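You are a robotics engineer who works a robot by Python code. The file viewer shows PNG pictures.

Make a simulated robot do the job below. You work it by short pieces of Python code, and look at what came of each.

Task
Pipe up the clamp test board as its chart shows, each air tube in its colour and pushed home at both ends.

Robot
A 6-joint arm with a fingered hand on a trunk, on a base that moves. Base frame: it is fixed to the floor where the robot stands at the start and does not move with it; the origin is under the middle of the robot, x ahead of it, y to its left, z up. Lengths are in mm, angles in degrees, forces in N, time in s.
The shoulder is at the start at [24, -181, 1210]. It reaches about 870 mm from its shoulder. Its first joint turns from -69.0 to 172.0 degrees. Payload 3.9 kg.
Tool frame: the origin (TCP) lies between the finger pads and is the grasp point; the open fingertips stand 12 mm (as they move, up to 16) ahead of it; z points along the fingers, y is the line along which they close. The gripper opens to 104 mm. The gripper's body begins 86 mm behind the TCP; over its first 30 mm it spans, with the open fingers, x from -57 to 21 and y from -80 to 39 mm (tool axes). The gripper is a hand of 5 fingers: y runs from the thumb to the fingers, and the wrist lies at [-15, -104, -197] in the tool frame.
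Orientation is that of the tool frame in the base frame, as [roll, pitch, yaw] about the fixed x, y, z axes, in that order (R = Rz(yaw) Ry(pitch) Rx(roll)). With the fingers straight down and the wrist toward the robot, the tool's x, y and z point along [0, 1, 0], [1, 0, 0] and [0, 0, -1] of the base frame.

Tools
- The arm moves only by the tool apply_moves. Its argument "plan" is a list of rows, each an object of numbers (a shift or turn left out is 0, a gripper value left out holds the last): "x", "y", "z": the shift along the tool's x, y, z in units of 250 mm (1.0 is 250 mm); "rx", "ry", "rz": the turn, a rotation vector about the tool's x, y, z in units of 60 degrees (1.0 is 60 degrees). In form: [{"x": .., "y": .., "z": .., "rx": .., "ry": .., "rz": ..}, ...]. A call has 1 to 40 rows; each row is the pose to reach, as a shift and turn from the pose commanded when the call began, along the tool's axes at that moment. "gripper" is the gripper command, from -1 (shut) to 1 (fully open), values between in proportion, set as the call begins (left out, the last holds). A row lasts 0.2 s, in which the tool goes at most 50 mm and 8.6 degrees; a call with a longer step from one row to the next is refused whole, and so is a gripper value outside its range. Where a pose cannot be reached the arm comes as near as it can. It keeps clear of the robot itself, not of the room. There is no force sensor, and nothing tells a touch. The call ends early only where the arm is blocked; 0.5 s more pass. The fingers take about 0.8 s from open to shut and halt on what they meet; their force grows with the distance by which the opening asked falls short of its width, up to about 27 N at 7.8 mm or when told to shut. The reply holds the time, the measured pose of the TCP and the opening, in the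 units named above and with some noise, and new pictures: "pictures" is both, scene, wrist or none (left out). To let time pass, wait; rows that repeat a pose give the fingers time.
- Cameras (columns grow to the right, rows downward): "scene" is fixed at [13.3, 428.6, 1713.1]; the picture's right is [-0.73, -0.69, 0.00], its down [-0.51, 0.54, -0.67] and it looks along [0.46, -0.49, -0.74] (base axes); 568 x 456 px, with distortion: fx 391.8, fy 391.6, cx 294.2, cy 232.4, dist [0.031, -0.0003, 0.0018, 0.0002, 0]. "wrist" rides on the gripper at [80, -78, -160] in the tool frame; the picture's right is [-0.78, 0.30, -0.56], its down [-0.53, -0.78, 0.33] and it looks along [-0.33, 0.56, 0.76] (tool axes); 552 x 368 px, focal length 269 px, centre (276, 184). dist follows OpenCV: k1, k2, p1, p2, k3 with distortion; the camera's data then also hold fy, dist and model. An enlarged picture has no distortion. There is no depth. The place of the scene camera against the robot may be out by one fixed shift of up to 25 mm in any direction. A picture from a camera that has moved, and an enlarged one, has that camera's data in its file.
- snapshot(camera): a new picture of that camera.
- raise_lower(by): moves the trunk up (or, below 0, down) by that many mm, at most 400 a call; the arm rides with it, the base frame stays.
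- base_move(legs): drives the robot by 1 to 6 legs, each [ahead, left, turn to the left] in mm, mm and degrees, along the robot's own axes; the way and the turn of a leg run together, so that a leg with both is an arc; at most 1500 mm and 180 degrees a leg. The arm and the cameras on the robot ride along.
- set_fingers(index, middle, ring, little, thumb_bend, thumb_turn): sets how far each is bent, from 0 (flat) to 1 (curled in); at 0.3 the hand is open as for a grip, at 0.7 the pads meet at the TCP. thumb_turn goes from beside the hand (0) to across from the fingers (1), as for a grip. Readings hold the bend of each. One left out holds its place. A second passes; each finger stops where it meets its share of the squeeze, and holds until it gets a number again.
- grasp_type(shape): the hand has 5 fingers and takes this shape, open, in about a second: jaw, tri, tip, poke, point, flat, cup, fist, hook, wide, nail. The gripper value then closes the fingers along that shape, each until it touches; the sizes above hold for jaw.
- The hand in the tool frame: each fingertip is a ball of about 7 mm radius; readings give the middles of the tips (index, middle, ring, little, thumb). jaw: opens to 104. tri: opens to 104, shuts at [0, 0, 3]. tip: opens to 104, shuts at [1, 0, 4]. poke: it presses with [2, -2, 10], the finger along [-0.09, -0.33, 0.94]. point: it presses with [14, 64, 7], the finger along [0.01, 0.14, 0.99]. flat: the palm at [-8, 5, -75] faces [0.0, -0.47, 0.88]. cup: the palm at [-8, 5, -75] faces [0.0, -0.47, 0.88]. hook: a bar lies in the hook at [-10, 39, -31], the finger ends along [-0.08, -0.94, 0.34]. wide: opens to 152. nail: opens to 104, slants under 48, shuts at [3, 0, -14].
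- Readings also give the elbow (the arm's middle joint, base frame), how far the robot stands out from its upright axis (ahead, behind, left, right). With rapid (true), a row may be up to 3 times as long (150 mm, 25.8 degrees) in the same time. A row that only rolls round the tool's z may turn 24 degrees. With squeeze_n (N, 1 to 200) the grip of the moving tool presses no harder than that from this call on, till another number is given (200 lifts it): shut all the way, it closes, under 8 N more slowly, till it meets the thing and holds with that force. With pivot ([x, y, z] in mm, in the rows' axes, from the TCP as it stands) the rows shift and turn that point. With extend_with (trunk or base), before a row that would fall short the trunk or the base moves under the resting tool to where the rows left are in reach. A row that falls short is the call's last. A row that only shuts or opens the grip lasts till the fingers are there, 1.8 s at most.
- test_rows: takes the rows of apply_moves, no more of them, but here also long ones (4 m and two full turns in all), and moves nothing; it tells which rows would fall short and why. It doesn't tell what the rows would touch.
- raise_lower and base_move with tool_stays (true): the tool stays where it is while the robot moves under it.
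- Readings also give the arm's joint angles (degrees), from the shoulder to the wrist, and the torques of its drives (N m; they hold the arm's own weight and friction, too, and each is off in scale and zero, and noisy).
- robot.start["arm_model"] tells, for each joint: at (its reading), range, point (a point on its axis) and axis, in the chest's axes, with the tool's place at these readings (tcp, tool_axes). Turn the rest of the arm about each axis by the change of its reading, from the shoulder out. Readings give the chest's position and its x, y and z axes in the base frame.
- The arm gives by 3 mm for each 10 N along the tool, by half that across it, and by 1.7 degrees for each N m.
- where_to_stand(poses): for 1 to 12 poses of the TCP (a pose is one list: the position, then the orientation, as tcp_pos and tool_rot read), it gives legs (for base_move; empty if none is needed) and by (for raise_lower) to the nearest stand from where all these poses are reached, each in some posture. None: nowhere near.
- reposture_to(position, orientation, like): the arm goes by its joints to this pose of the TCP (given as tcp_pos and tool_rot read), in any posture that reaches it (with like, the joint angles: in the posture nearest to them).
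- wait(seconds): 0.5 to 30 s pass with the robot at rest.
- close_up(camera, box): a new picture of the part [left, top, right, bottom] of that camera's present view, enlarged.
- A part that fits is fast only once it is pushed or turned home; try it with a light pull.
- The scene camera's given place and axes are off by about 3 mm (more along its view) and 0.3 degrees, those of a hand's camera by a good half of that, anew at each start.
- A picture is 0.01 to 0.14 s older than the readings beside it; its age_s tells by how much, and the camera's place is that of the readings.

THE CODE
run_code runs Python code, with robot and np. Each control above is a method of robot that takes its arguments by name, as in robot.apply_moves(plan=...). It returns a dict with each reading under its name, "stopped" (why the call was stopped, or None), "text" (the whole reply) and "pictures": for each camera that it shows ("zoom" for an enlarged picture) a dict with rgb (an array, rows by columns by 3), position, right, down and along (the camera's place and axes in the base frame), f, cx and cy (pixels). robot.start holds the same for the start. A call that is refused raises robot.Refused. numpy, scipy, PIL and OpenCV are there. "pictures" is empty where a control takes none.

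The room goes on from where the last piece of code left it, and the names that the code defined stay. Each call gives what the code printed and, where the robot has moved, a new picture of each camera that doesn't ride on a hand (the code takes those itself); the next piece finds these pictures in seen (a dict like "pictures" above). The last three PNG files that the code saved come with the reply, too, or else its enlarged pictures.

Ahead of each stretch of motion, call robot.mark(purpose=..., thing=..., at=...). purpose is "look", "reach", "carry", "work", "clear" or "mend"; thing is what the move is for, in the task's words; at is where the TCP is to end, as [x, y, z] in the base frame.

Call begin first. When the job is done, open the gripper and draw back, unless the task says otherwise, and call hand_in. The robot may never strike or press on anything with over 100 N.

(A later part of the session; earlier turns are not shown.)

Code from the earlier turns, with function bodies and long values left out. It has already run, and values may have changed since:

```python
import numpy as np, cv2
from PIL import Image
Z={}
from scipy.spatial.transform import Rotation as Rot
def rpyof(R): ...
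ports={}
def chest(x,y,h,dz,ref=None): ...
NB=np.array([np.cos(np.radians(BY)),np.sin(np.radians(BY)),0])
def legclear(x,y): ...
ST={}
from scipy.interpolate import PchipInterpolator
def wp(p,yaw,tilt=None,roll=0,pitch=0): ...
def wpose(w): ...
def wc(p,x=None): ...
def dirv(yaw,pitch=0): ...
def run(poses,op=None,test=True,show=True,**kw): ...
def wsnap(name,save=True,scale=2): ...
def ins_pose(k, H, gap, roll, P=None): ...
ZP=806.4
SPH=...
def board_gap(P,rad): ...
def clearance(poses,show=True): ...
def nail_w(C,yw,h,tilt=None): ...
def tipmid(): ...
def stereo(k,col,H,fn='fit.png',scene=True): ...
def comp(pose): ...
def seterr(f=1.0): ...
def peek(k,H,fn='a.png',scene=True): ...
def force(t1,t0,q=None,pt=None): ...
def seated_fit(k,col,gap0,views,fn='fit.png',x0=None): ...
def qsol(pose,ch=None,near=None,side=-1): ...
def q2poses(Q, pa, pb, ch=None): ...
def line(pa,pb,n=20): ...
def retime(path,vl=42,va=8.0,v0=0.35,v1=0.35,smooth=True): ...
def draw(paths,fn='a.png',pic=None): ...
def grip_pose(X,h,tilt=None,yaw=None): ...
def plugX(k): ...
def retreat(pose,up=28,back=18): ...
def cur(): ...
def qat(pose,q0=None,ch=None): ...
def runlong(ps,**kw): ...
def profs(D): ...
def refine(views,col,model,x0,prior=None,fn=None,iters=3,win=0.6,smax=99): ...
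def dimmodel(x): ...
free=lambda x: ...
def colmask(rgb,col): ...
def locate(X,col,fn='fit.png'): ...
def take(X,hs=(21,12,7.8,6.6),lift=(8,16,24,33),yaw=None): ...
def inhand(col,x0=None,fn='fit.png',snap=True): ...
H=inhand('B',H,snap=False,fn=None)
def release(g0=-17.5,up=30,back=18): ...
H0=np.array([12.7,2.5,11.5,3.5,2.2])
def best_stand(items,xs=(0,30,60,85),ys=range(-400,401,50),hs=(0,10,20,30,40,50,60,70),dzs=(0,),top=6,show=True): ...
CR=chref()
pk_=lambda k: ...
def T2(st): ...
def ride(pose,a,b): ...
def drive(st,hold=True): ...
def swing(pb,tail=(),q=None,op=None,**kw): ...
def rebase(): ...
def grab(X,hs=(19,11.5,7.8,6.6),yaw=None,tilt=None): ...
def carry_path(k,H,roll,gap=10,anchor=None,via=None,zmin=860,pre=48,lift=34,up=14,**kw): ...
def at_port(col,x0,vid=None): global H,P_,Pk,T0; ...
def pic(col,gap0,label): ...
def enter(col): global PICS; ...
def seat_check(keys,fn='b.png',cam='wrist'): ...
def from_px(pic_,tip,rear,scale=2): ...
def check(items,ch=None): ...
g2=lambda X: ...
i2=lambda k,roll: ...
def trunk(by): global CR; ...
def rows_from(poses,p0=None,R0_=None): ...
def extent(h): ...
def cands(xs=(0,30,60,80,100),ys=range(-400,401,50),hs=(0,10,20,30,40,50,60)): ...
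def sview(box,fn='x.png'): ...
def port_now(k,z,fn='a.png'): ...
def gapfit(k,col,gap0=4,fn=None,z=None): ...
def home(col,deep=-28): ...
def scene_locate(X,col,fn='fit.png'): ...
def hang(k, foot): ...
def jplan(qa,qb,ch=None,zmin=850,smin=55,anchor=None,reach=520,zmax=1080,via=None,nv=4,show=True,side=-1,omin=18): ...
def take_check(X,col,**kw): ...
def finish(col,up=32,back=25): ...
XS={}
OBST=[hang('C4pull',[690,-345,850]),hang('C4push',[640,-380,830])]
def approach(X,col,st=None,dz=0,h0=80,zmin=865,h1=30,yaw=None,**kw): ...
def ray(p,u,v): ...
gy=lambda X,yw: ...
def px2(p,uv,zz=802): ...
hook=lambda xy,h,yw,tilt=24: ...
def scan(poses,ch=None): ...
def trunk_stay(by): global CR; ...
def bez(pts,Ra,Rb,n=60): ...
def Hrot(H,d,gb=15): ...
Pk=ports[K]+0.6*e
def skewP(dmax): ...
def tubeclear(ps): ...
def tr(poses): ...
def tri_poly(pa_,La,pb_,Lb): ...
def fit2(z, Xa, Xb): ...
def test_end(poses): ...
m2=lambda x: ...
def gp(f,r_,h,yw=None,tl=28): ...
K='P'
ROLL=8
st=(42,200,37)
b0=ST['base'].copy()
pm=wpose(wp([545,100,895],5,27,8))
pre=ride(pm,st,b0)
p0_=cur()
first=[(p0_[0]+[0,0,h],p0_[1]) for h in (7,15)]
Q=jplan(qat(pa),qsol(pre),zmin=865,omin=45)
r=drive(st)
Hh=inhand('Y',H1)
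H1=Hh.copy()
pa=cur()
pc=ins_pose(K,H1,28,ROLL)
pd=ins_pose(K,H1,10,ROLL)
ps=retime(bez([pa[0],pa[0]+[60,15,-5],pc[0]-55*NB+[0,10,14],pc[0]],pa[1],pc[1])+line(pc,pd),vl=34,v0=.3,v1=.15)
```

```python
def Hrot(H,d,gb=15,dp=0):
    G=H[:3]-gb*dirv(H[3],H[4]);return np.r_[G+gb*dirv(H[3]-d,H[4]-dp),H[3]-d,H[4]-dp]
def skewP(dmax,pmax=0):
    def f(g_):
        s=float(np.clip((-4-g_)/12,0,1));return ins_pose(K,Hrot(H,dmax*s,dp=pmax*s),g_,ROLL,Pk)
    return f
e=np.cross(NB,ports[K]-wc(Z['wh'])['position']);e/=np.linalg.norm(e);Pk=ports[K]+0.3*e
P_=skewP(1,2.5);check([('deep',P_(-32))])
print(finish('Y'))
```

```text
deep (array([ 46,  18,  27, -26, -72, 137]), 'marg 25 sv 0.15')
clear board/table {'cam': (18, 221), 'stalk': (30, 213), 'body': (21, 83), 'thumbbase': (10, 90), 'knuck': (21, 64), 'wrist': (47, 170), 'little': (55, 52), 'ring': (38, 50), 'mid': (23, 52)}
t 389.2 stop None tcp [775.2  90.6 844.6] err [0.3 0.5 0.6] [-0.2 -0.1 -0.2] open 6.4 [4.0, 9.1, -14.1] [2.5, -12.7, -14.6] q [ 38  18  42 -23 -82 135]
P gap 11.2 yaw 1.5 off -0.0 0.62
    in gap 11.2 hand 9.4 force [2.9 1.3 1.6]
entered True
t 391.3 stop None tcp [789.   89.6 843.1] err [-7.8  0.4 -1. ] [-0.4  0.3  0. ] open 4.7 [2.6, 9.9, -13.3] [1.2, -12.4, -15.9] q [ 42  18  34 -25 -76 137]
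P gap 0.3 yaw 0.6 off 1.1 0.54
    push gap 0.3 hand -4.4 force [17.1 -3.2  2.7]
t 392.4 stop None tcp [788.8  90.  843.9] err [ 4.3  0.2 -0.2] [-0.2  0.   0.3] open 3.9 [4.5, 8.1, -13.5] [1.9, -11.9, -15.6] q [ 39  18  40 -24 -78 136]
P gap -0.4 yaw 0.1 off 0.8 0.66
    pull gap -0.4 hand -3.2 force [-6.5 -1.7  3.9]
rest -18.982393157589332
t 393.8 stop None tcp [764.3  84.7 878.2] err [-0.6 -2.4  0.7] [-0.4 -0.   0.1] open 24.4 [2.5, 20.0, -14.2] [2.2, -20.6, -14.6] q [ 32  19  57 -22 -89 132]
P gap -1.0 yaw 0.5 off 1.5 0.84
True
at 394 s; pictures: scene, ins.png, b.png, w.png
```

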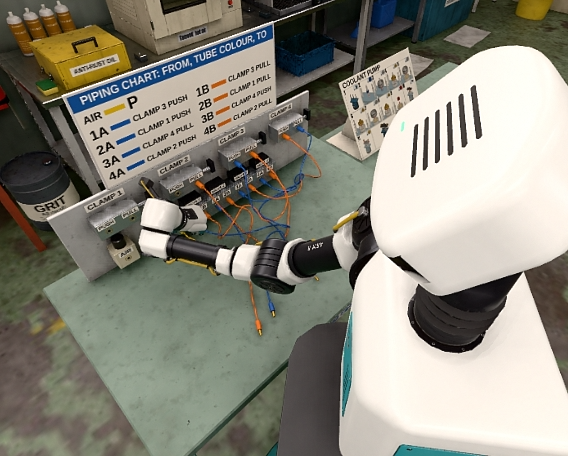

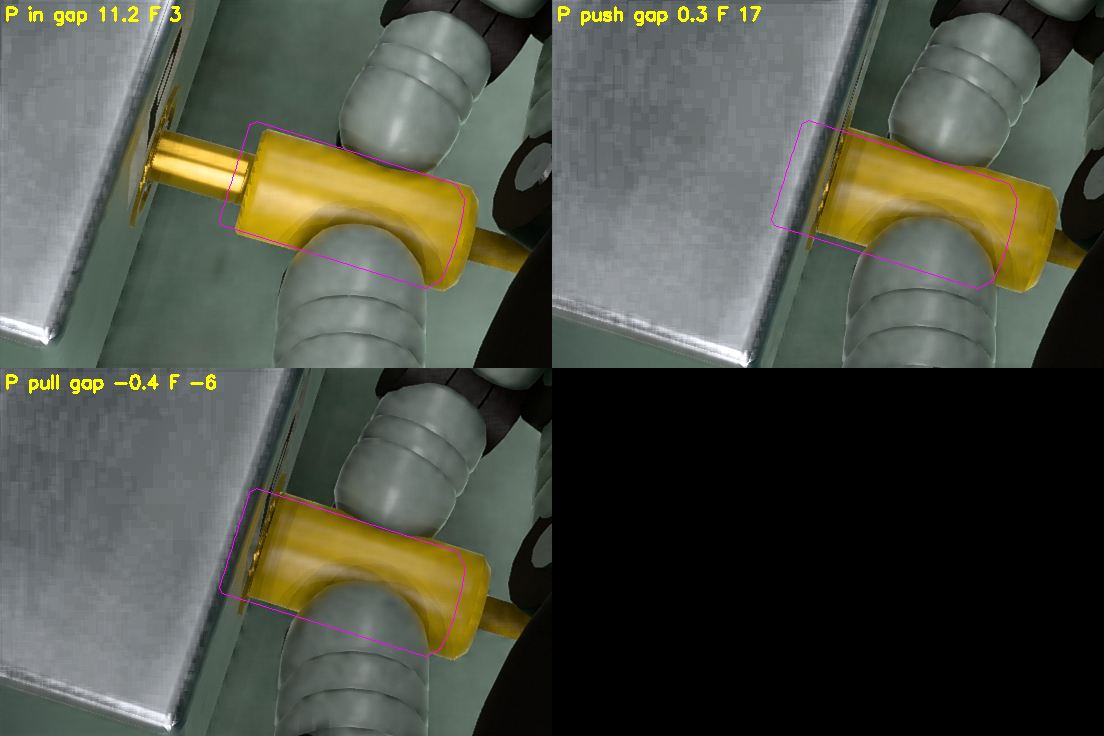

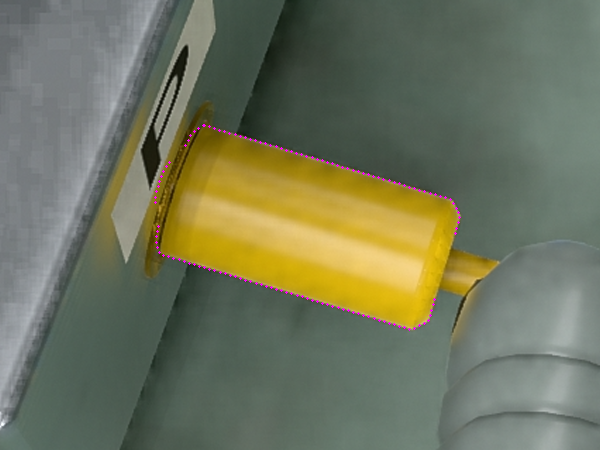

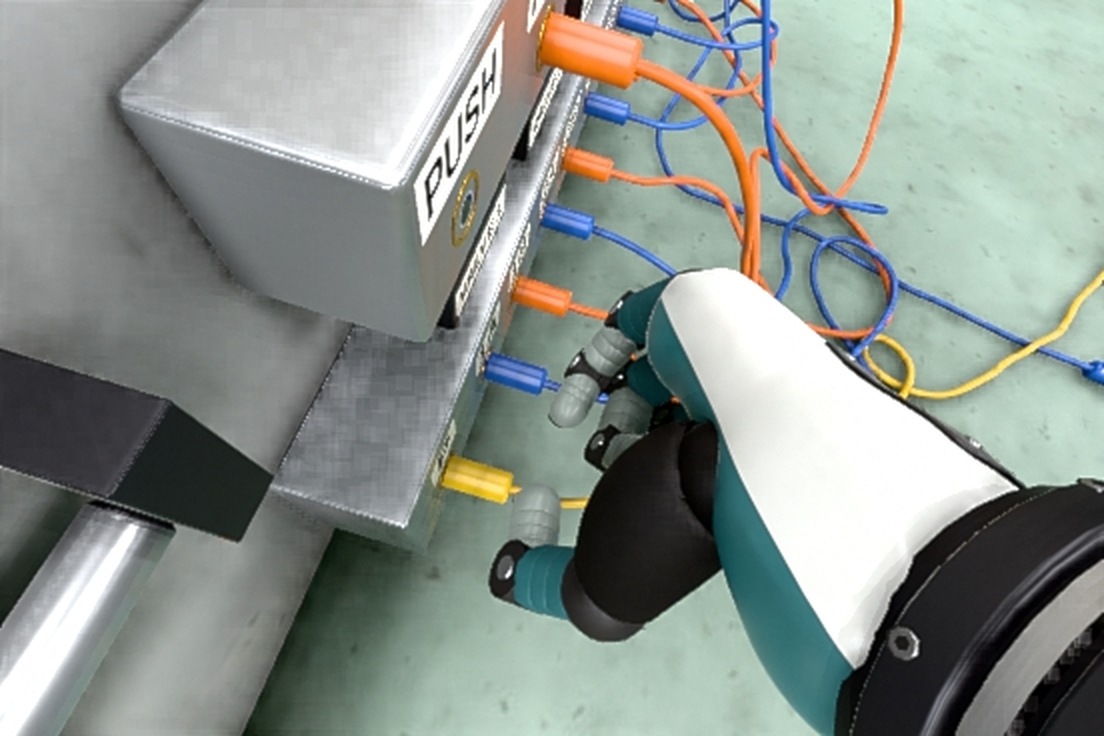

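```python
w=wc(Z['wh']);print([np.round(px2(w,uv)[:2]).tolist() for uv in [(940,396),(1000,368),(1030,348),(1060,330),(1075,303),(1100,275)]])
zs=sview([280,200,400,296])
for yw in (195,205,215,225):
    Xt=np.array([385,-205,ZP,yw,0.]);check([('%d g7'%yw,grip_pose(Xt,7)),('g40',grip_pose(Xt,40)),('g80',grip_pose(Xt,80))])
```

```text
[[540.0, -40.0], [498.0, -72.0], [474.0, -94.0], [450.0, -116.0], [433.0, -143.0], [408.0, -176.0]]
x (453, 568, 3) 1850.6 68.1 153.1
195 g7 (array([ -28,   65,   60,  114,  -90, -103]), 'marg 25 sv 0.19')
g40 (array([ -40,   75,   67,  128,  -84, -104]), 'marg 26 sv 0.17')
g80 None
205 g7 (array([ -27,   64,   65,  107,  -93, -105]), 'marg 22 sv 0.20')
g40 (array([ -39,   74,   71,  121,  -86, -105]), 'marg 27 sv 0.17')
g80 None
215 g7 (array([ -27,   63,   70,  100,  -95, -107]), 'marg 20 sv 0.21')
g40 (array([ -38,   74,   77,  114,  -87, -107]), 'marg 28 sv 0.17')
g80 None
225 g7 (array([ -28,   63,   75,   94,  -97, -109]), 'marg 18 sv 0.22')
g40 (array([ -38,   74,   82,  107,  -89, -108]), 'marg 26 sv 0.17')
g80 None
at 394 s; pictures: x.png
```

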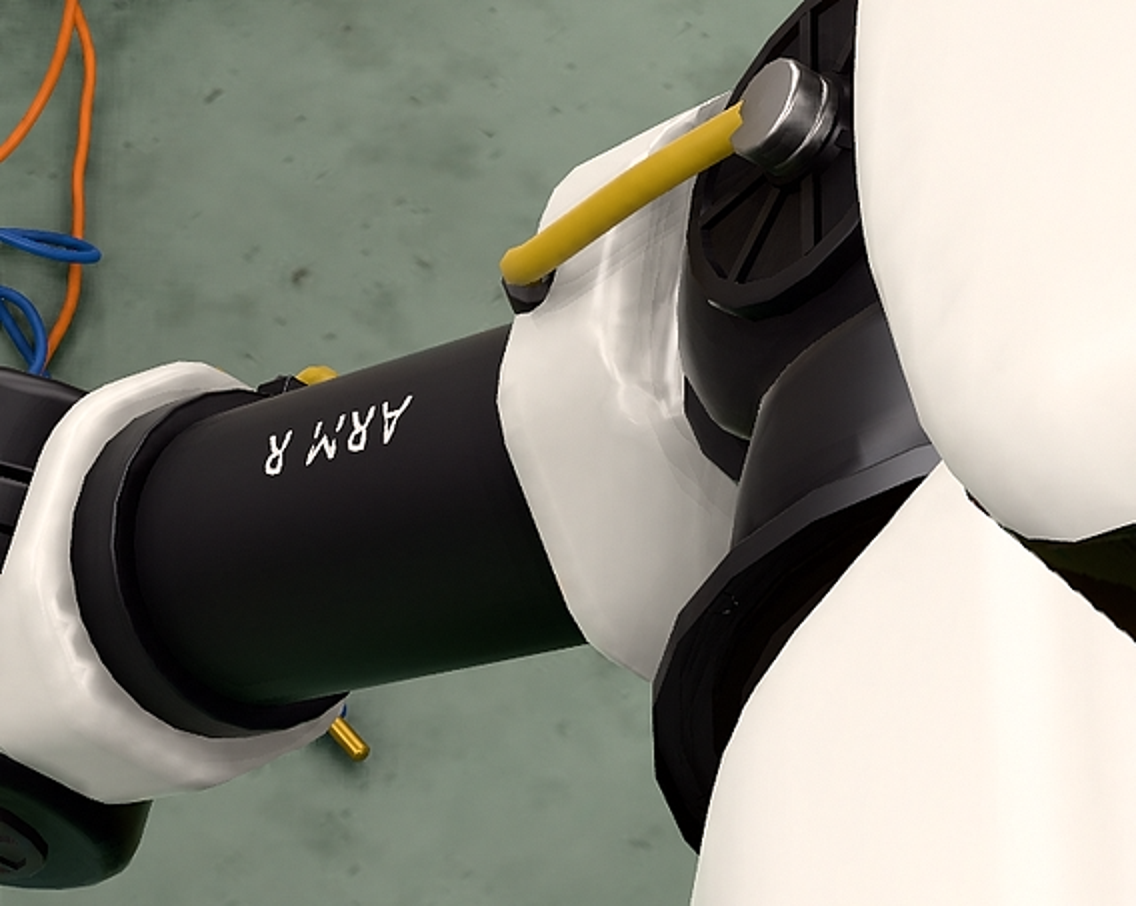

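```python
wn=wc(Z['wh']);Rn,pn=Z['wh']['tR'],Z['wh']['tp']
Ro=Rot.from_euler('xyz',[-171.1,-26.7,1.0],degrees=True).as_matrix();po=np.array([542.5,99.5,895.3]);M=Ro@Rn.T
wo=dict(wn,position=po+M@(np.array(wn['position'])-pn),right=M@wn['right'],down=M@wn['down'],along=M@wn['along'])
X=from_px(wo,(948,189),(907,208));print(X,[np.round(px2(wo,uv)[:2]).tolist() for uv in [(750,277),(800,265),(825,243),(870,225)]])
X[3]%=360;XS['Ya']=X
for yw in (X[3],X[3]-12): check([('%d g7'%yw,grip_pose(X,7,yaw=yw)),('g40',grip_pose(X,40,yaw=yw)),('g55',grip_pose(X,55,yaw=yw))])
```

```text
[ 359.8 -242.7  806.4  232.6    0. ] [[470.0, -106.0], [440.0, -133.0], [427.0, -161.0], [399.0, -194.0]]
232 g7 (array([ -38,   66,   80,   95,  -91, -116]), 'marg 24 sv 0.21')
g40 (array([ -53,   82,   85,  112,  -78, -117]), 'marg 13 sv 0.11')
g55 None
220 g7 (array([ -37,   67,   73,  103,  -90, -113]), 'marg 25 sv 0.20')
g40 (array([ -51,   80,   79,  119,  -80, -115]), 'marg 15 sv 0.13')
g55 (array([ -64,   91,   80,  134,  -71, -122]), 'marg 2 sv 0.05')
at 394 s; pictures: none, as the robot has not moved
```

```python
X=np.array([368,-225,ZP,233,0.]);YW=227
ps=swing(grip_pose(X,36,yaw=YW),zmin=860,omin=35);tubeclear(ps);print(tr(ps[:40]))
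for p,R in ps[::2]: print(np.round(p),np.round(rpyof(R)))
print([ (np.round(p).tolist(),round(float((p+R@np.array(SPH['little'][0]))[2]-809))) for p,R in ps[-8:]])
```

```text
jplan cost 83 marg 8 sv 0.15 tubes 34 TCP [[765, 87, 878], [675, 70, 887], [599, 9, 892], [525, -62, 894], [455, -137, 878]]
38
clear board/table {'cam': (57, 183), 'stalk': (75, 178), 'body': (52, 55), 'thumbbase': (41, 59), 'knuck': (50, 43), 'wrist': (88, 127), 'little': (85, 29), 'ring': (67, 29), 'mid': (51, 34)}
tubes {'cam': 161, 'stalk': 163, 'body': 55, 'thumbbase': 83, 'knuck': 29, 'wrist': 70, 'little': 34, 'ring': 37, 'mid': 42, 'tips': 38, 'pin': 69}
every row is in reach
[760.  88. 878.] [-173.  -25.   -6.]
[734.  89. 881.] [-179.  -22.    8.]
[701.  82. 884.] [175. -15.  23.]
[673.  69. 887.] [172.  -7.  37.]
[651.  53. 888.] [171.   1.  50.]
[633.  37. 889.] [172.  10.  63.]
[616.  23. 891.] [176.  19.  77.]
[598.   9. 892.] [-177.   27.   91.]
[580.  -6. 893.] [-166.   32.  108.]
[562. -22. 895.] [-152.   34.  126.]
[545. -39. 895.] [-138.   30.  144.]
[530. -57. 894.] [-128.   22.  158.]
[516. -75. 892.] [-121.   10.  168.]
[502. -92. 890.] [-119.   -3.  176.]
[ 487. -110.  887.] [-122.  -17. -177.]
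[ 469. -127.  883.] [-130.  -30. -168.]
[ 445. -144.  873.] [-145.  -39. -156.]
[ 412. -168.  853.] [-165.  -40. -141.]
[ 380. -203.  828.] [-179.  -32. -134.]
[([469.0, -127.0, 883.0], 66), ([458.0, -135.0, 879.0], 62), ([445.0, -144.0, 873.0], 58), ([429.0, -155.0, 864.0], 52), ([412.0, -168.0, 853.0], 46), ([393.0, -186.0, 839.0], 38), ([380.0, -203.0, 828.0], 32), ([374.0, -214.0, 822.0], 29)]
at 394 s; pictures: scene
```

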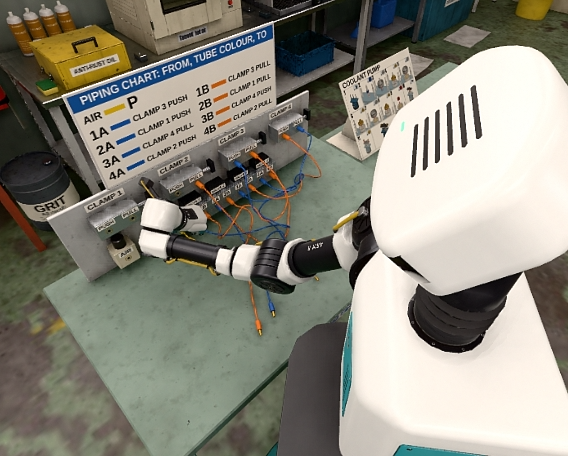

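```python
ps=swing(grip_pose(X,36,yaw=YW),zmin=865,omin=70);tubeclear(ps);print(tr(ps[:40]),len(ps))
print([np.round(p).tolist() for p,R in ps[::3]])
robot.mark(purpose='reach',thing='yellow air tube plug for port AIR',at=grip_pose(X,7,yaw=YW)[0].tolist())
runlong(ps);w=wsnap('w');print('err',ST['p']-ST['cp']);rebase()
```

```text
jplan cost 127 marg 6 sv 0.15 tubes 62 TCP [[765, 87, 878], [633, 89, 933], [536, 6, 960], [459, -76, 941], [405, -141, 884]]
40
clear board/table {'cam': (56, 190), 'stalk': (75, 178), 'body': (50, 55), 'thumbbase': (40, 59), 'knuck': (49, 43), 'wrist': (87, 127), 'little': (85, 29), 'ring': (67, 29), 'mid': (51, 34)}
tubes {'cam': 162, 'stalk': 172, 'body': 67, 'thumbbase': 106, 'knuck': 29, 'wrist': 71, 'little': 67, 'ring': 53, 'mid': 47, 'tips': 40, 'pin': 71}
every row is in reach 40
[[760.0, 89.0, 881.0], [720.0, 98.0, 903.0], [677.0, 99.0, 920.0], [645.0, 93.0, 930.0], [624.0, 83.0, 936.0], [608.0, 70.0, 941.0], [593.0, 54.0, 945.0], [574.0, 36.0, 950.0], [550.0, 15.0, 957.0], [516.0, -8.0, 962.0], [478.0, -46.0, 955.0], [418.0, -125.0, 900.0], [381.0, -185.0, 845.0], [374.0, -214.0, 822.0]]
t 402.9 stop None tcp [ 374.9 -216.   823.1] err [ 0.7 -1.5  0.8] [-0.   0.  -0.1] open 23.7 [2.5, 20.0, -14.2] [2.0, -18.4, -14.7] q [ -49   80   85  113  -81 -112]
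err [ 0.9 -1.1  1.3]
at 403 s; pictures: scene, w.png
```

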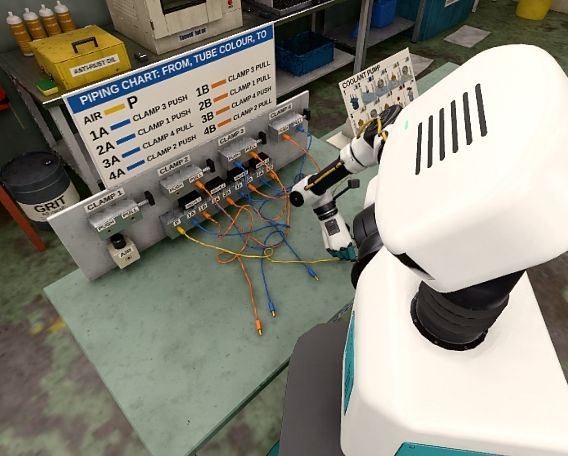

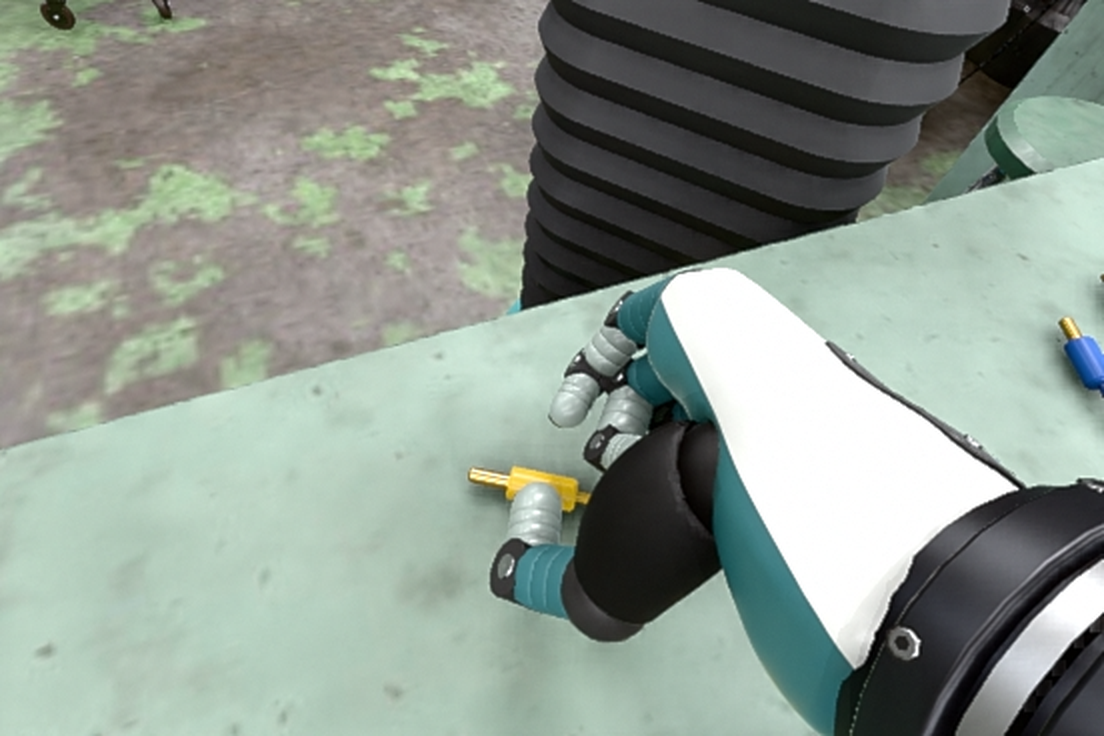

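```python
X=locate(from_px(wc(w),(470,474),(577,495)),'Y');X[3]%=360
o=wc(Z['wh'])['position'];X[:3]=o+(X[:3]-o)*(ZP-o[2])/(X[2]-o[2]);print(X)
H1=take_check(X,'Y',hs=(24,13,7.8,6.6));print(H1)
zs=sview([150,200,340,352],fn='x.png')
```

```text
plug [ 370.8 -224.3  807.4  234.4   -0.1] g 0.73 rms 0.025 [149] moved [ 0.5 -0.6  1.  -0.4 -0.1]
[ 370.4 -224.1  806.4  234.4   -0.1]
t 404.0 stop None tcp [ 377.5 -212.3  794.4] err [0.8 1.6 1.5] [0.  0.2 0.2] open 24.3 [2.5, 20.0, -14.2] [3.1, -19.1, -15.9] q [ -36   66   83   92  -93 -112]
t 405.3 stop None tcp [ 376.1 -215.2  794. ] err [-0.6 -1.3  1.1] [0.1 0.1 0.2] open 8.5 [3.9, 10.0, -13.4] [2.2, -13.4, -16.2] q [ -36   66   83   92  -93 -112]
in hand [11.9, 2.1, 13.4, 1.4, -0.2] g 0.83 rms 0.039 [134] tip [27.9  2.5 13.4] off tips [-0.9 -0.  -0.8]
err [ 1.2 -1.   1.4]
[11.9  1.8 13.7  2.4  2.8]
x (453, 568, 3) 1171.7 430.1 96.9
at 405 s; pictures: scene, fit.png, x.png
```

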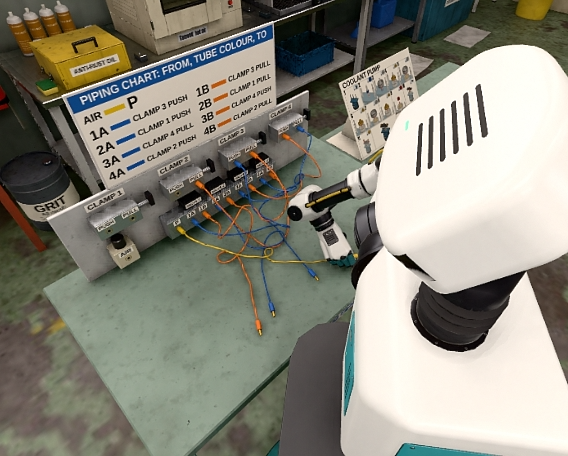

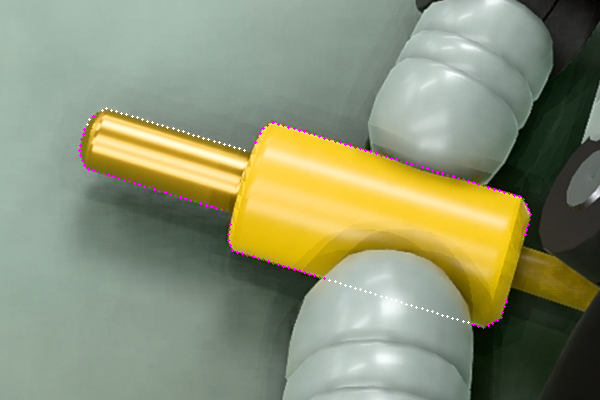

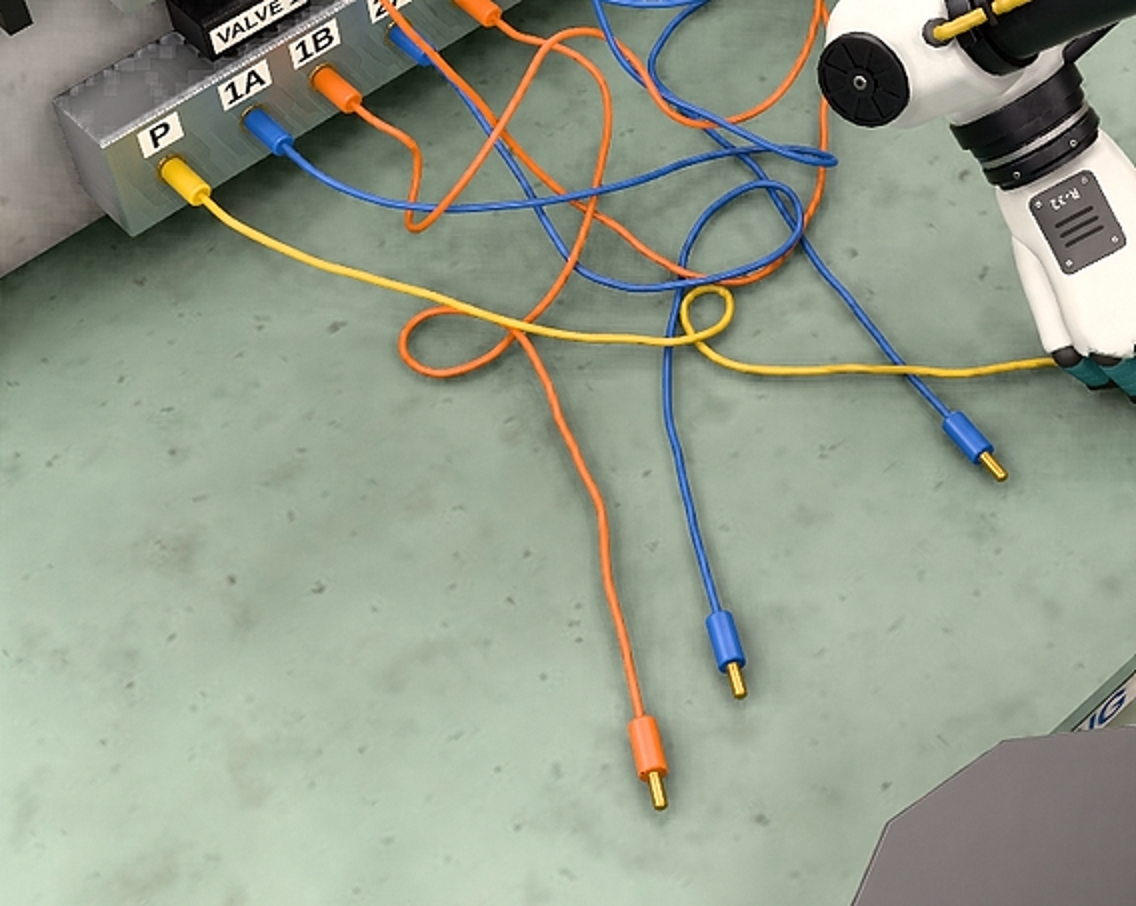

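```python
XS['O2a']=scene_locate(from_px(zs,(659,806),(643,718)),'O',fn='a.png')
XS['B2a']=scene_locate(from_px(zs,(739,695),(720,614)),'B',fn='b.png')
XS['B3a']=scene_locate(from_px(zs,(1004,478),(951,417)),'B',fn='c.png')
items={'AIR':[ins_pose('AIR',H0,-30,12),ins_pose('AIR',H0,50,12)],'O2a':g2(XS['O2a']),'C1pull':i2('C1pull',15),'B2a':g2(XS['B2a']),'C1push':i2('C1push',15),'B3a':g2(XS['B3a']),'C2push':i2('C2push',15)}
allp=[p for v in items.values() for p in v]
sts_,S=best_stand(allp,xs=(15,30,45,55),ys=range(200,441,40),hs=(25,35,45,55),dzs=(-120,-80,-40,0,40),show=False)
Sg=S.reshape(len(sts_),-1,2).min(-1);print(list(items))
for tot in (Sg[:,:5].min(1),Sg.min(1),Sg[:,1:].min(1)):
    for i in np.argsort(-tot)[:6]: print('  ',sts_[i],np.round(Sg[i]).astype(int),'cart %.0f'%(np.hypot(sts_[i][0]+314,sts_[i][1]-482)-349))
    print()
```

```text
scene plug [406.2 137.  148.4] [148]
scene plug [419.5  77.4 149.7] [147]
scene plug [413.9 -82.7 168.2] [155]
['AIR', 'O2a', 'C1pull', 'B2a', 'C1push', 'B3a', 'C2push']
   (15, 200, 25, -120) [-9 14 -9  5 -9 -9  6] cart 84
   (15, 200, 25, -80) [-9 20 -9 14 -9 11 10] cart 84
   (15, 200, 25, -40) [-9 26 -9 21 -9 18 14] cart 84
   (15, 200, 25, 0) [-9 32 -9 27 -9 22 15] cart 84
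   (15, 200, 25, 40) [-9 36 -9 32 -9 18 10] cart 84
   (15, 200, 35, -120) [-9 -9  3 -9 -9 -9 -9] cart 84

   (15, 200, 25, -120) [-9 14 -9  5 -9 -9  6] cart 84
   (15, 200, 25, -80) [-9 20 -9 14 -9 11 10] cart 84
   (15, 200, 25, -40) [-9 26 -9 21 -9 18 14] cart 84
   (15, 200, 25, 0) [-9 32 -9 27 -9 22 15] cart 84
   (15, 200, 25, 40) [-9 36 -9 32 -9 18 10] cart 84
   (15, 200, 35, -120) [-9 -9  3 -9 -9 -9 -9] cart 84

   (45, 240, 35, 40) [-9 17 16 13 14 17 15] cart 84
   (55, 240, 35, 40) [-9 16 15 12 17 17 14] cart 92
   (45, 280, 35, 40) [-9 12 15 12 17 13 17] cart 63
   (45, 280, 25, 0) [-9 19 17 16 12 17 15] cart 63
   (30, 280, 35, 40) [-9 14 17 14 14 10 19] cart 50
   (55, 200, 35, 40) [-9 23 16 15 10 17 13] cart 115
at 405 s; pictures: a.png, b.png, c.png
```

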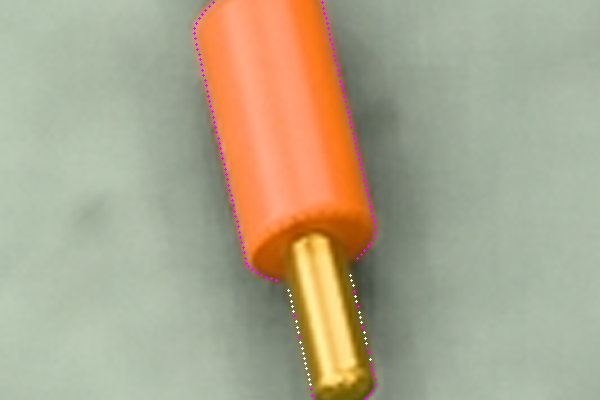

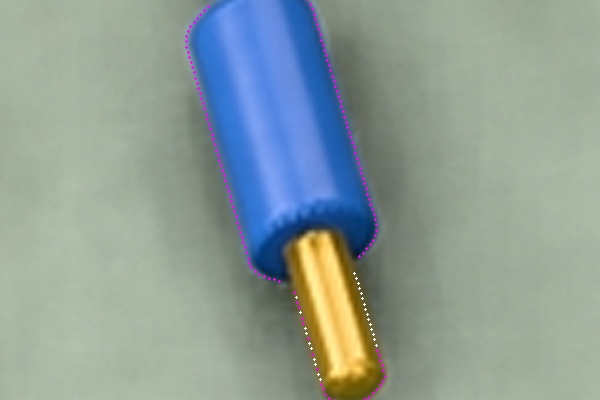

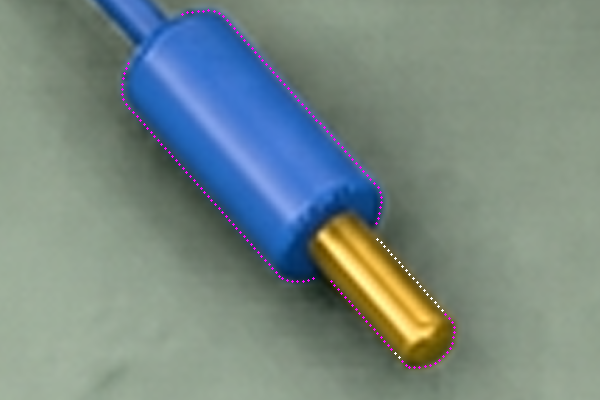

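```python
print(len(cands((45,),(280,),(30,))))
sts_,S=best_stand(allp,xs=(40,48),ys=(240,260,280,300),hs=(28,32,36,40),dzs=(-200,-160,-120,-80,-40,0,30),show=False)
Sg=S.reshape(len(sts_),-1,2).min(-1);D={}
for s_,g in zip(sts_,Sg): D.setdefault(s_[:3],{})[s_[3]]=g
rows=[]
for k,v in D.items():
    top=max(v,key=lambda d:v[d][1:].min());air=[(d,int(v[d][0])) for d in v if v[d][0]>5]
    if air: rows.append((min(v[top][1:].min(),max(a for d,a in air)),k,top,np.round(v[top][1:]).astype(int).tolist(),air,round(legclear(*k[:2]))))
for r_ in sorted(rows,key=lambda r:-r[0])[:8]: print(r_)
for roll in (0,12,25): clearance([ins_pose('AIR',H0,-22,roll)])
z=sview([85,215,165,279],fn='a.png')
```

```text
1
(13, (40, 280, 32), 30, [15, 16, 14, 16, 14, 17], [(-160, 8), (-120, 13), (-80, 13)], 21)
(13, (48, 260, 32), 30, [16, 16, 13, 16, 17, 15], [(-160, 8), (-120, 13), (-80, 13)], 17)
(np.float64(12.694999865307796), (48, 240, 32), 30, [20, 16, 15, 13, 17, 15], [(-160, 9), (-120, 13), (-80, 9)], 23)
(np.float64(12.691466634524948), (40, 260, 32), 30, [17, 17, 14, 13, 17, 16], [(-200, 5), (-160, 9), (-120, 14), (-80, 9)], 25)
(np.float64(12.004117575213375), (40, 280, 28), 0, [14, 15, 12, 14, 16, 14], [(-200, 7), (-160, 11), (-120, 13)], 21)
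(np.float64(11.928399024417189), (48, 260, 28), 0, [16, 15, 12, 14, 15, 13], [(-200, 7), (-160, 11), (-120, 13), (-80, 5)], 17)
(np.float64(11.148854010237132), (40, 300, 28), 0, [12, 15, 11, 17, 14, 15], [(-200, 6), (-160, 11), (-120, 15), (-80, 10)], 18)
(np.float64(10.400790410623353), (40, 240, 36), 30, [13, 14, 10, 15, 16, 14], [(-160, 7), (-120, 11), (-80, 12)], 31)
clear board/table {'cam': (8, 212), 'stalk': (29, 201), 'body': (23, 79), 'thumbbase': (11, 82), 'knuck': (23, 67), 'wrist': (48, 153), 'little': (56, 53), 'ring': (38, 52), 'mid': (23, 57)}
clear board/table {'cam': (22, 225), 'stalk': (35, 217), 'body': (23, 82), 'thumbbase': (11, 92), 'knuck': (23, 60), 'wrist': (51, 172), 'little': (56, 50), 'ring': (38, 46), 'mid': (23, 49)}
clear board/table {'cam': (27, 230), 'stalk': (40, 225), 'body': (23, 82), 'thumbbase': (11, 98), 'knuck': (23, 51), 'wrist': (55, 185), 'little': (56, 46), 'ring': (38, 40), 'mid': (23, 40)}
x (453, 568, 3) 2781.8 1477.5 123.7
at 405 s; pictures: a.png
```

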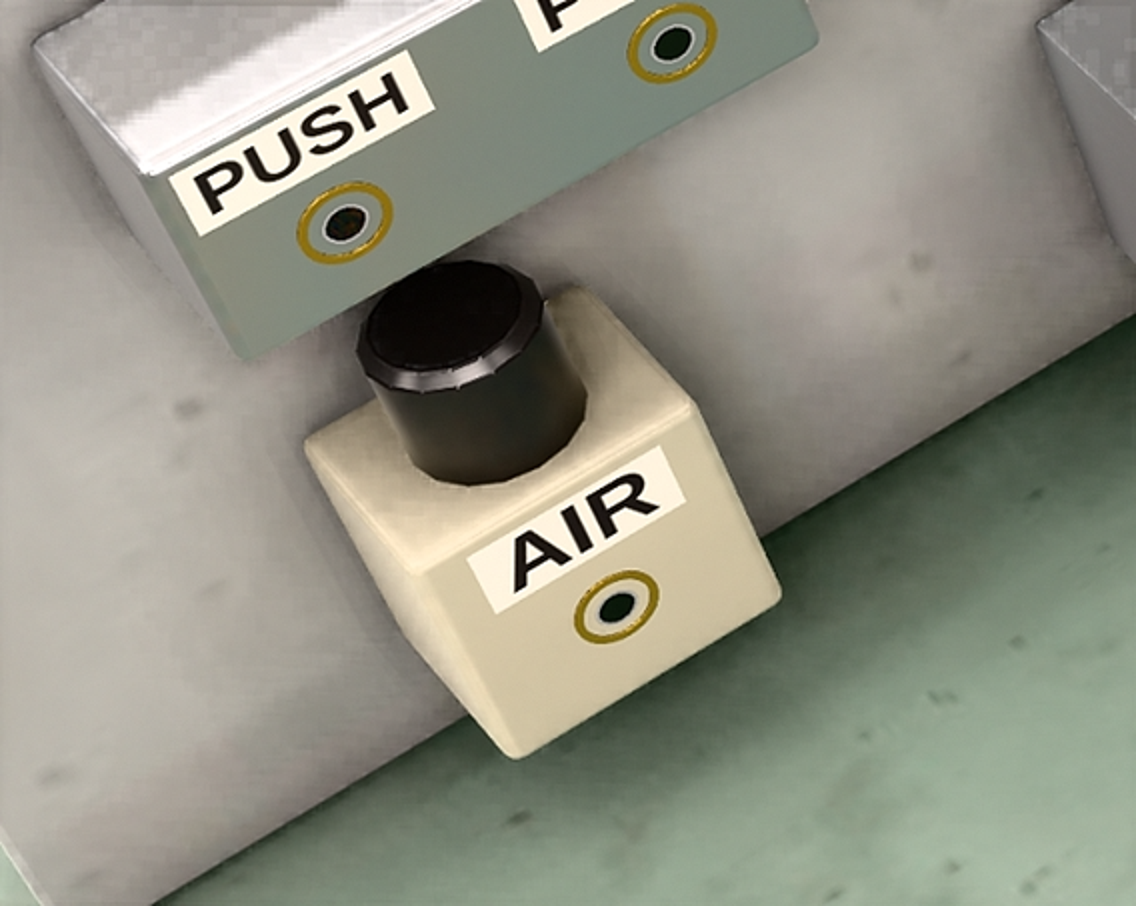

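```python
K='AIR';ROLL=12;st=(40,275,32);dz=-105;b0=ST['base'].copy()
pm=ins_pose(K,H0,100,ROLL);pm=(pm[0]+[0,10,18-dz],pm[1]);pre=ride(pm,st,b0);print(pre[0],rpyof(pre[1]));check([('pre',pre)])
check([('low',(pm[0]+[0,0,dz],pm[1]))]+[('AIR',p) for p in i2('AIR',12)],chest(*st,dz,CR))
p0_=cur();first=[(p0_[0]+[0,0,h],p0_[1]) for h in (7,15)];pa=(p0_[0]+[3,5,28],p0_[1])
Q=jplan(qat(pa),qsol(pre),zmin=865,omin=60)
ps=first+retime(line(first[-1],pa)+q2poses(Q,pa,pre),vl=40,v0=.25,v1=.35);print(len(ps));clearance(ps);tubeclear(ps);print(tr(ps[:40]))
for p,R in ps[::2]: print(np.round(p),np.round(rpyof(R)))
```

```text
[673.3 245.  966.9] [-166.7  -26.4   -7. ]
pre (array([  33,    0,   79,  -37, -107,  127]), 'marg 8 sv 0.51')
low (array([  32,    0,   80,  -37, -107,  127]), 'marg 8 sv 0.51')
AIR (array([ 55,   8,  34, -30, -85, 135]), 'marg 30 sv 0.21')
AIR (array([ 39,   4,  65, -32, -99, 131]), 'marg 16 sv 0.42')
jplan cost 77 marg 7 sv 0.16 tubes 60 TCP [[380, -209, 821], [447, -115, 882], [516, -21, 904], [582, 71, 917], [636, 162, 937]]
38
clear board/table {'cam': (157, 167), 'stalk': (201, 156), 'body': (140, 33), 'thumbbase': (143, 37), 'knuck': (113, 21), 'wrist': (154, 105), 'little': (163, 6), 'ring': (151, 6), 'mid': (135, 12)}
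tubes {'cam': 189, 'stalk': 160, 'body': 60, 'thumbbase': 82, 'knuck': 75, 'wrist': 68, 'little': 60, 'ring': 71, 'mid': 72, 'tips': 69, 'pin': 112}
every row is in reach
[ 377. -214.  800.] [-180.  -30. -126.]
[ 379. -210.  817.] [-180.  -30. -126.]
[ 404. -169.  845.] [-173.  -37. -135.]
[ 439. -126.  875.] [-156.  -40. -153.]
[466. -92. 891.] [-141.  -33. -169.]
[489. -61. 898.] [-134.  -23.  177.]
[509. -32. 903.] [-132.  -13.  166.]
[527.  -6. 907.] [-133.   -3.  153.]
[544.  18. 910.] [-137.    4.  140.]
[560.  40. 913.] [-143.    9.  126.]
[575.  61. 916.] [-149.   11.  111.]
[590.  83. 919.] [-156.   11.   96.]
[604. 105. 923.] [-162.    8.   80.]
[617. 127. 928.] [-167.    4.   66.]
[629. 149. 934.] [-170.   -1.   51.]
[641. 171. 940.] [-171.   -7.   37.]
[653. 193. 946.] [-171.  -13.   23.]
[664. 218. 954.] [-170.  -20.    8.]
[672. 240. 964.] [-167.  -25.   -4.]
at 405 s; pictures: scene
```

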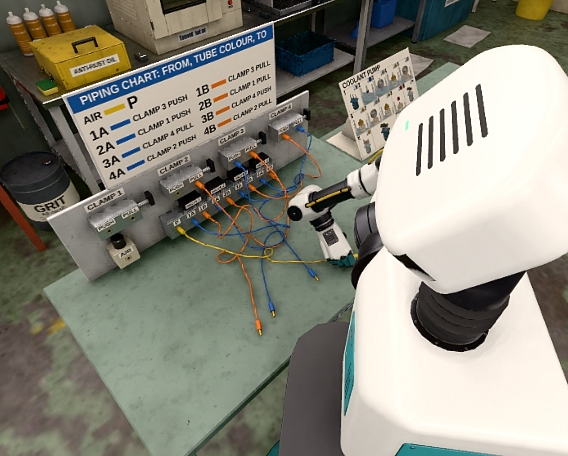

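```python
robot.mark(purpose='carry',thing='yellow air tube plug to port AIR',at=ins_pose(K,H1,10,ROLL)[0].tolist())
runlong(ps)
r=drive(st);assert not r['stopped']
trunk(dz)
H1=inhand('Y',H1)
pa=cur();pc=ins_pose(K,H1,26,ROLL);pd=ins_pose(K,H1,10,ROLL)
ps=retime(bez([pa[0],pa[0]+[20,-3,-5],pc[0]-25*NB,pc[0]],pa[1],pc[1])+line(pc,pd),vl=32,v0=.35,v1=.15);clearance(ps)
run(ps);at_port('Y',H1)
```

```text
t 414.1 stop None tcp [673.4 246.2 965.9] err [ 0.1  1.2 -1. ] [ 0.1 -0.1  0.1] open 7.6 [2.6, 10.7, -13.3] [2.8, -13.3, -15.4] q [  32   -1   80  -37 -106  127]
clear board/table {'cam': (155, 348), 'stalk': (196, 340), 'body': (151, 205), 'thumbbase': (138, 215), 'knuck': (144, 183), 'wrist': (215, 295), 'little': (178, 173), 'ring': (159, 169), 'mid': (144, 172)}
leg [43.5 61.5] -5.0
t 415.8 stop None tcp [676.4, 265.9, 967.1] [-166.5, -26.6, -11.9] open 7.6 idx [2.6, 10.7, -13.3] thumb [2.8, -13.3, -15.4] 
  q [32.3, -0.5, 0.0, 79.8, -37.2, -106.5, 127.1] base [43.2, 277.0, 31.6] chest [20.0, 260.6, 1302.1]
ridden aim - measured [ 2.4 -2.9  2.1]
t 417.8 stop None tcp [675.4, 266.0, 861.7] [-166.5, -26.6, -11.9] open 7.6 idx [2.6, 10.7, -13.3] thumb [2.8, -13.3, -15.4] 
  q [33.5, -0.5, 0.0, 84.4, -37.8, -108.4, 125.6] base [43.2, 276.8, 31.6] chest [34.1, 269.5, 1193.2]
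[ -11.6   -1.4 1193.2] [0.1 3.9 0.3] [-299.0, 158.0]
in hand [12.5, 2.3, 13.4, 3.8, 9.0] g 0.86 rms 0.051 [168] tip [28.2  3.3 15.9] off tips [ 0.1 -0.2 -3.1]
clear board/table {'cam': (23, 224), 'stalk': (47, 219), 'body': (47, 89), 'thumbbase': (36, 95), 'knuck': (49, 65), 'wrist': (66, 183), 'little': (87, 56), 'ring': (69, 51), 'mid': (54, 51)}
t 419.5 stop None tcp [762.8 250.1 843.2] err [-1.7 -1.5 -0.5] [ 0.2 -0.1 -0. ] open 6.0 [2.1, 9.6, -12.8] [2.2, -14.6, -14.9] q [  49    7   56  -26 -100  126]
in hand [12.7, 2.9, 12.0, 3.6, 4.8] g 0.81 rms 0.047 [166] tip [28.7  3.9 13.3] off tips [ 0.4 -0.7 -2.6]
port AIR score 0.33 across 1.01
err [-1.7 -1.  -1.2]
at 420 s; pictures: scene, fit.png, w.png, a.png
```

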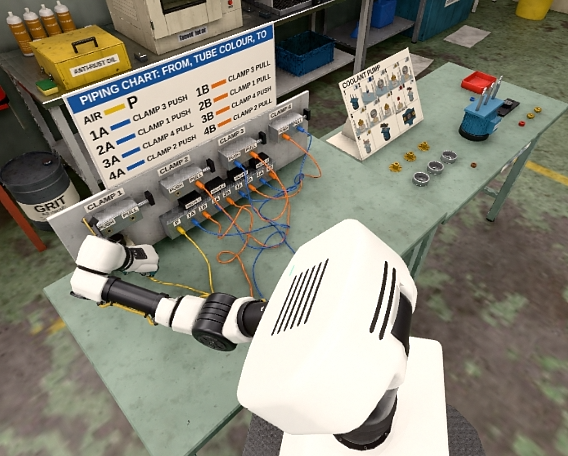

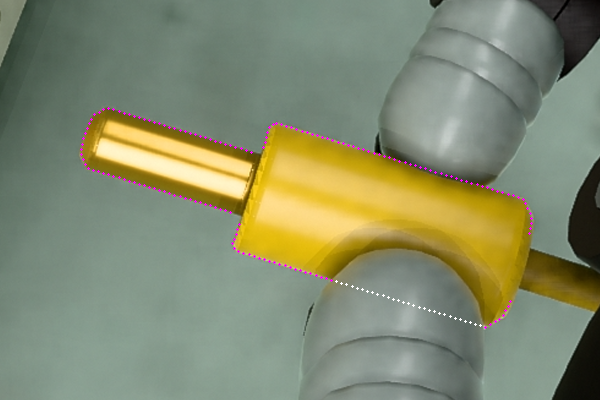

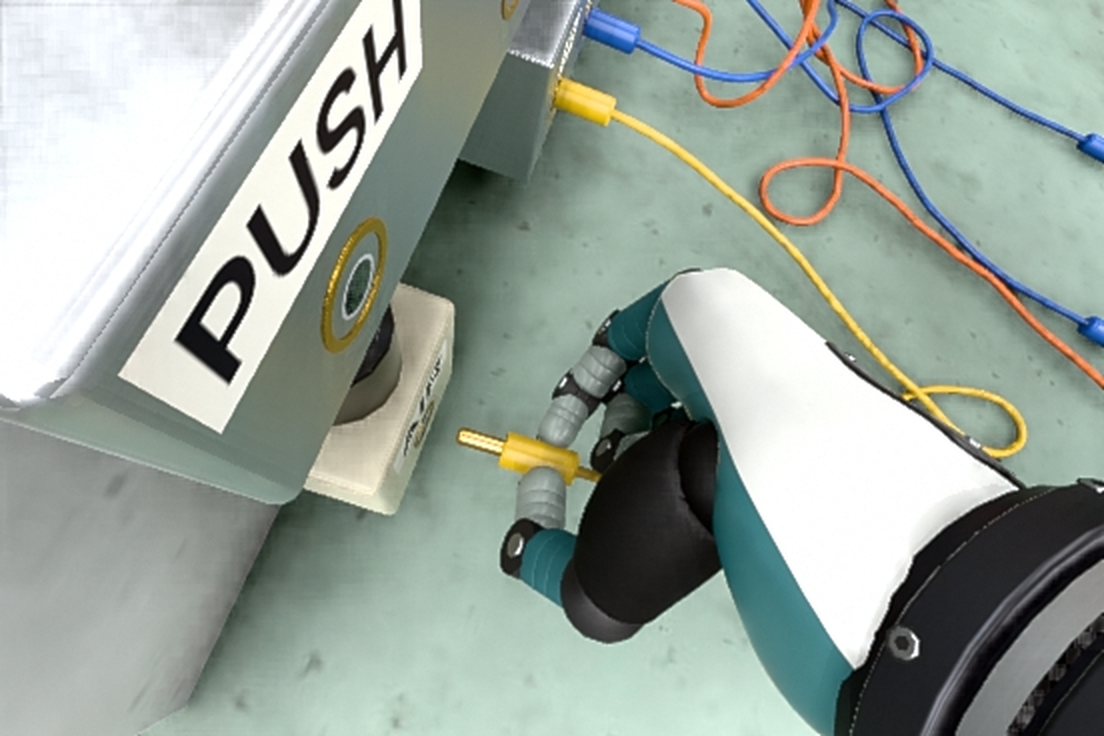

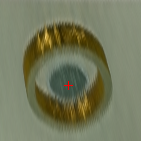

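```python
e=np.cross(NB,ports[K]-wc(Z['wh'])['position']);e/=np.linalg.norm(e);Pk=ports[K]+0.7*e
P_=skewP(0.5,1)
print(finish('Y',back=30))
```

```text
clear board/table {'cam': (21, 225), 'stalk': (32, 218), 'body': (22, 84), 'thumbbase': (10, 92), 'knuck': (21, 61), 'wrist': (48, 175), 'little': (55, 51), 'ring': (38, 47), 'mid': (23, 49)}
t 421.0 stop None tcp [781.1 252.3 844.6] err [-0.6  1.5  0.7] [-0.5  0.2  0.1] open 6.0 [2.1, 9.6, -12.8] [2.2, -12.7, -15.1] q [ 50   7  52 -29 -95 130]
AIR gap 10.2 yaw -1.7 off 1.3 0.64
    in gap 10.2 hand 9.1 force [ 4.7 -0.7 -1.1]
entered True
t 423.3 stop None tcp [797.  251.4 842. ] err [-6.3  1.5 -1.9] [-0.6  0.5  0.4] open 5.5 [4.6, 8.9, -12.7] [0.6, -11.9, -16.3] q [ 54   8  44 -29 -91 131]
AIR gap -2.2 yaw -0.4 off 1.0 0.57
    push gap -2.2 hand -7.1 force [21.2 -0.3 -2.6]
t 424.4 stop None tcp [796.4 250.8 843.6] err [ 3.6  0.5 -0.3] [-0.4  0.3  0. ] open 4.6 [2.9, 8.8, -12.8] [0.2, -12.5, -14.8] q [ 52   7  48 -29 -93 130]
AIR gap -0.1 yaw 0.0 off 0.9 0.55
    pull gap -0.1 hand -3.5 force [-2.5 -0.2  0.9]
rest -20.63702768396414
t 426.2 stop None tcp [768.4 244.7 877.6] err [ 0.4 -1.1  0.2] [-0.5  0.3  0.1] open 23.1 [2.8, 19.4, -12.9] [2.2, -19.7, -14.6] q [  48    7   62  -30 -102  126]
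AIR gap -0.1 yaw -0.2 off 1.3 0.84
True
at 426 s; pictures: scene, ins.png, b.png, w.png
```

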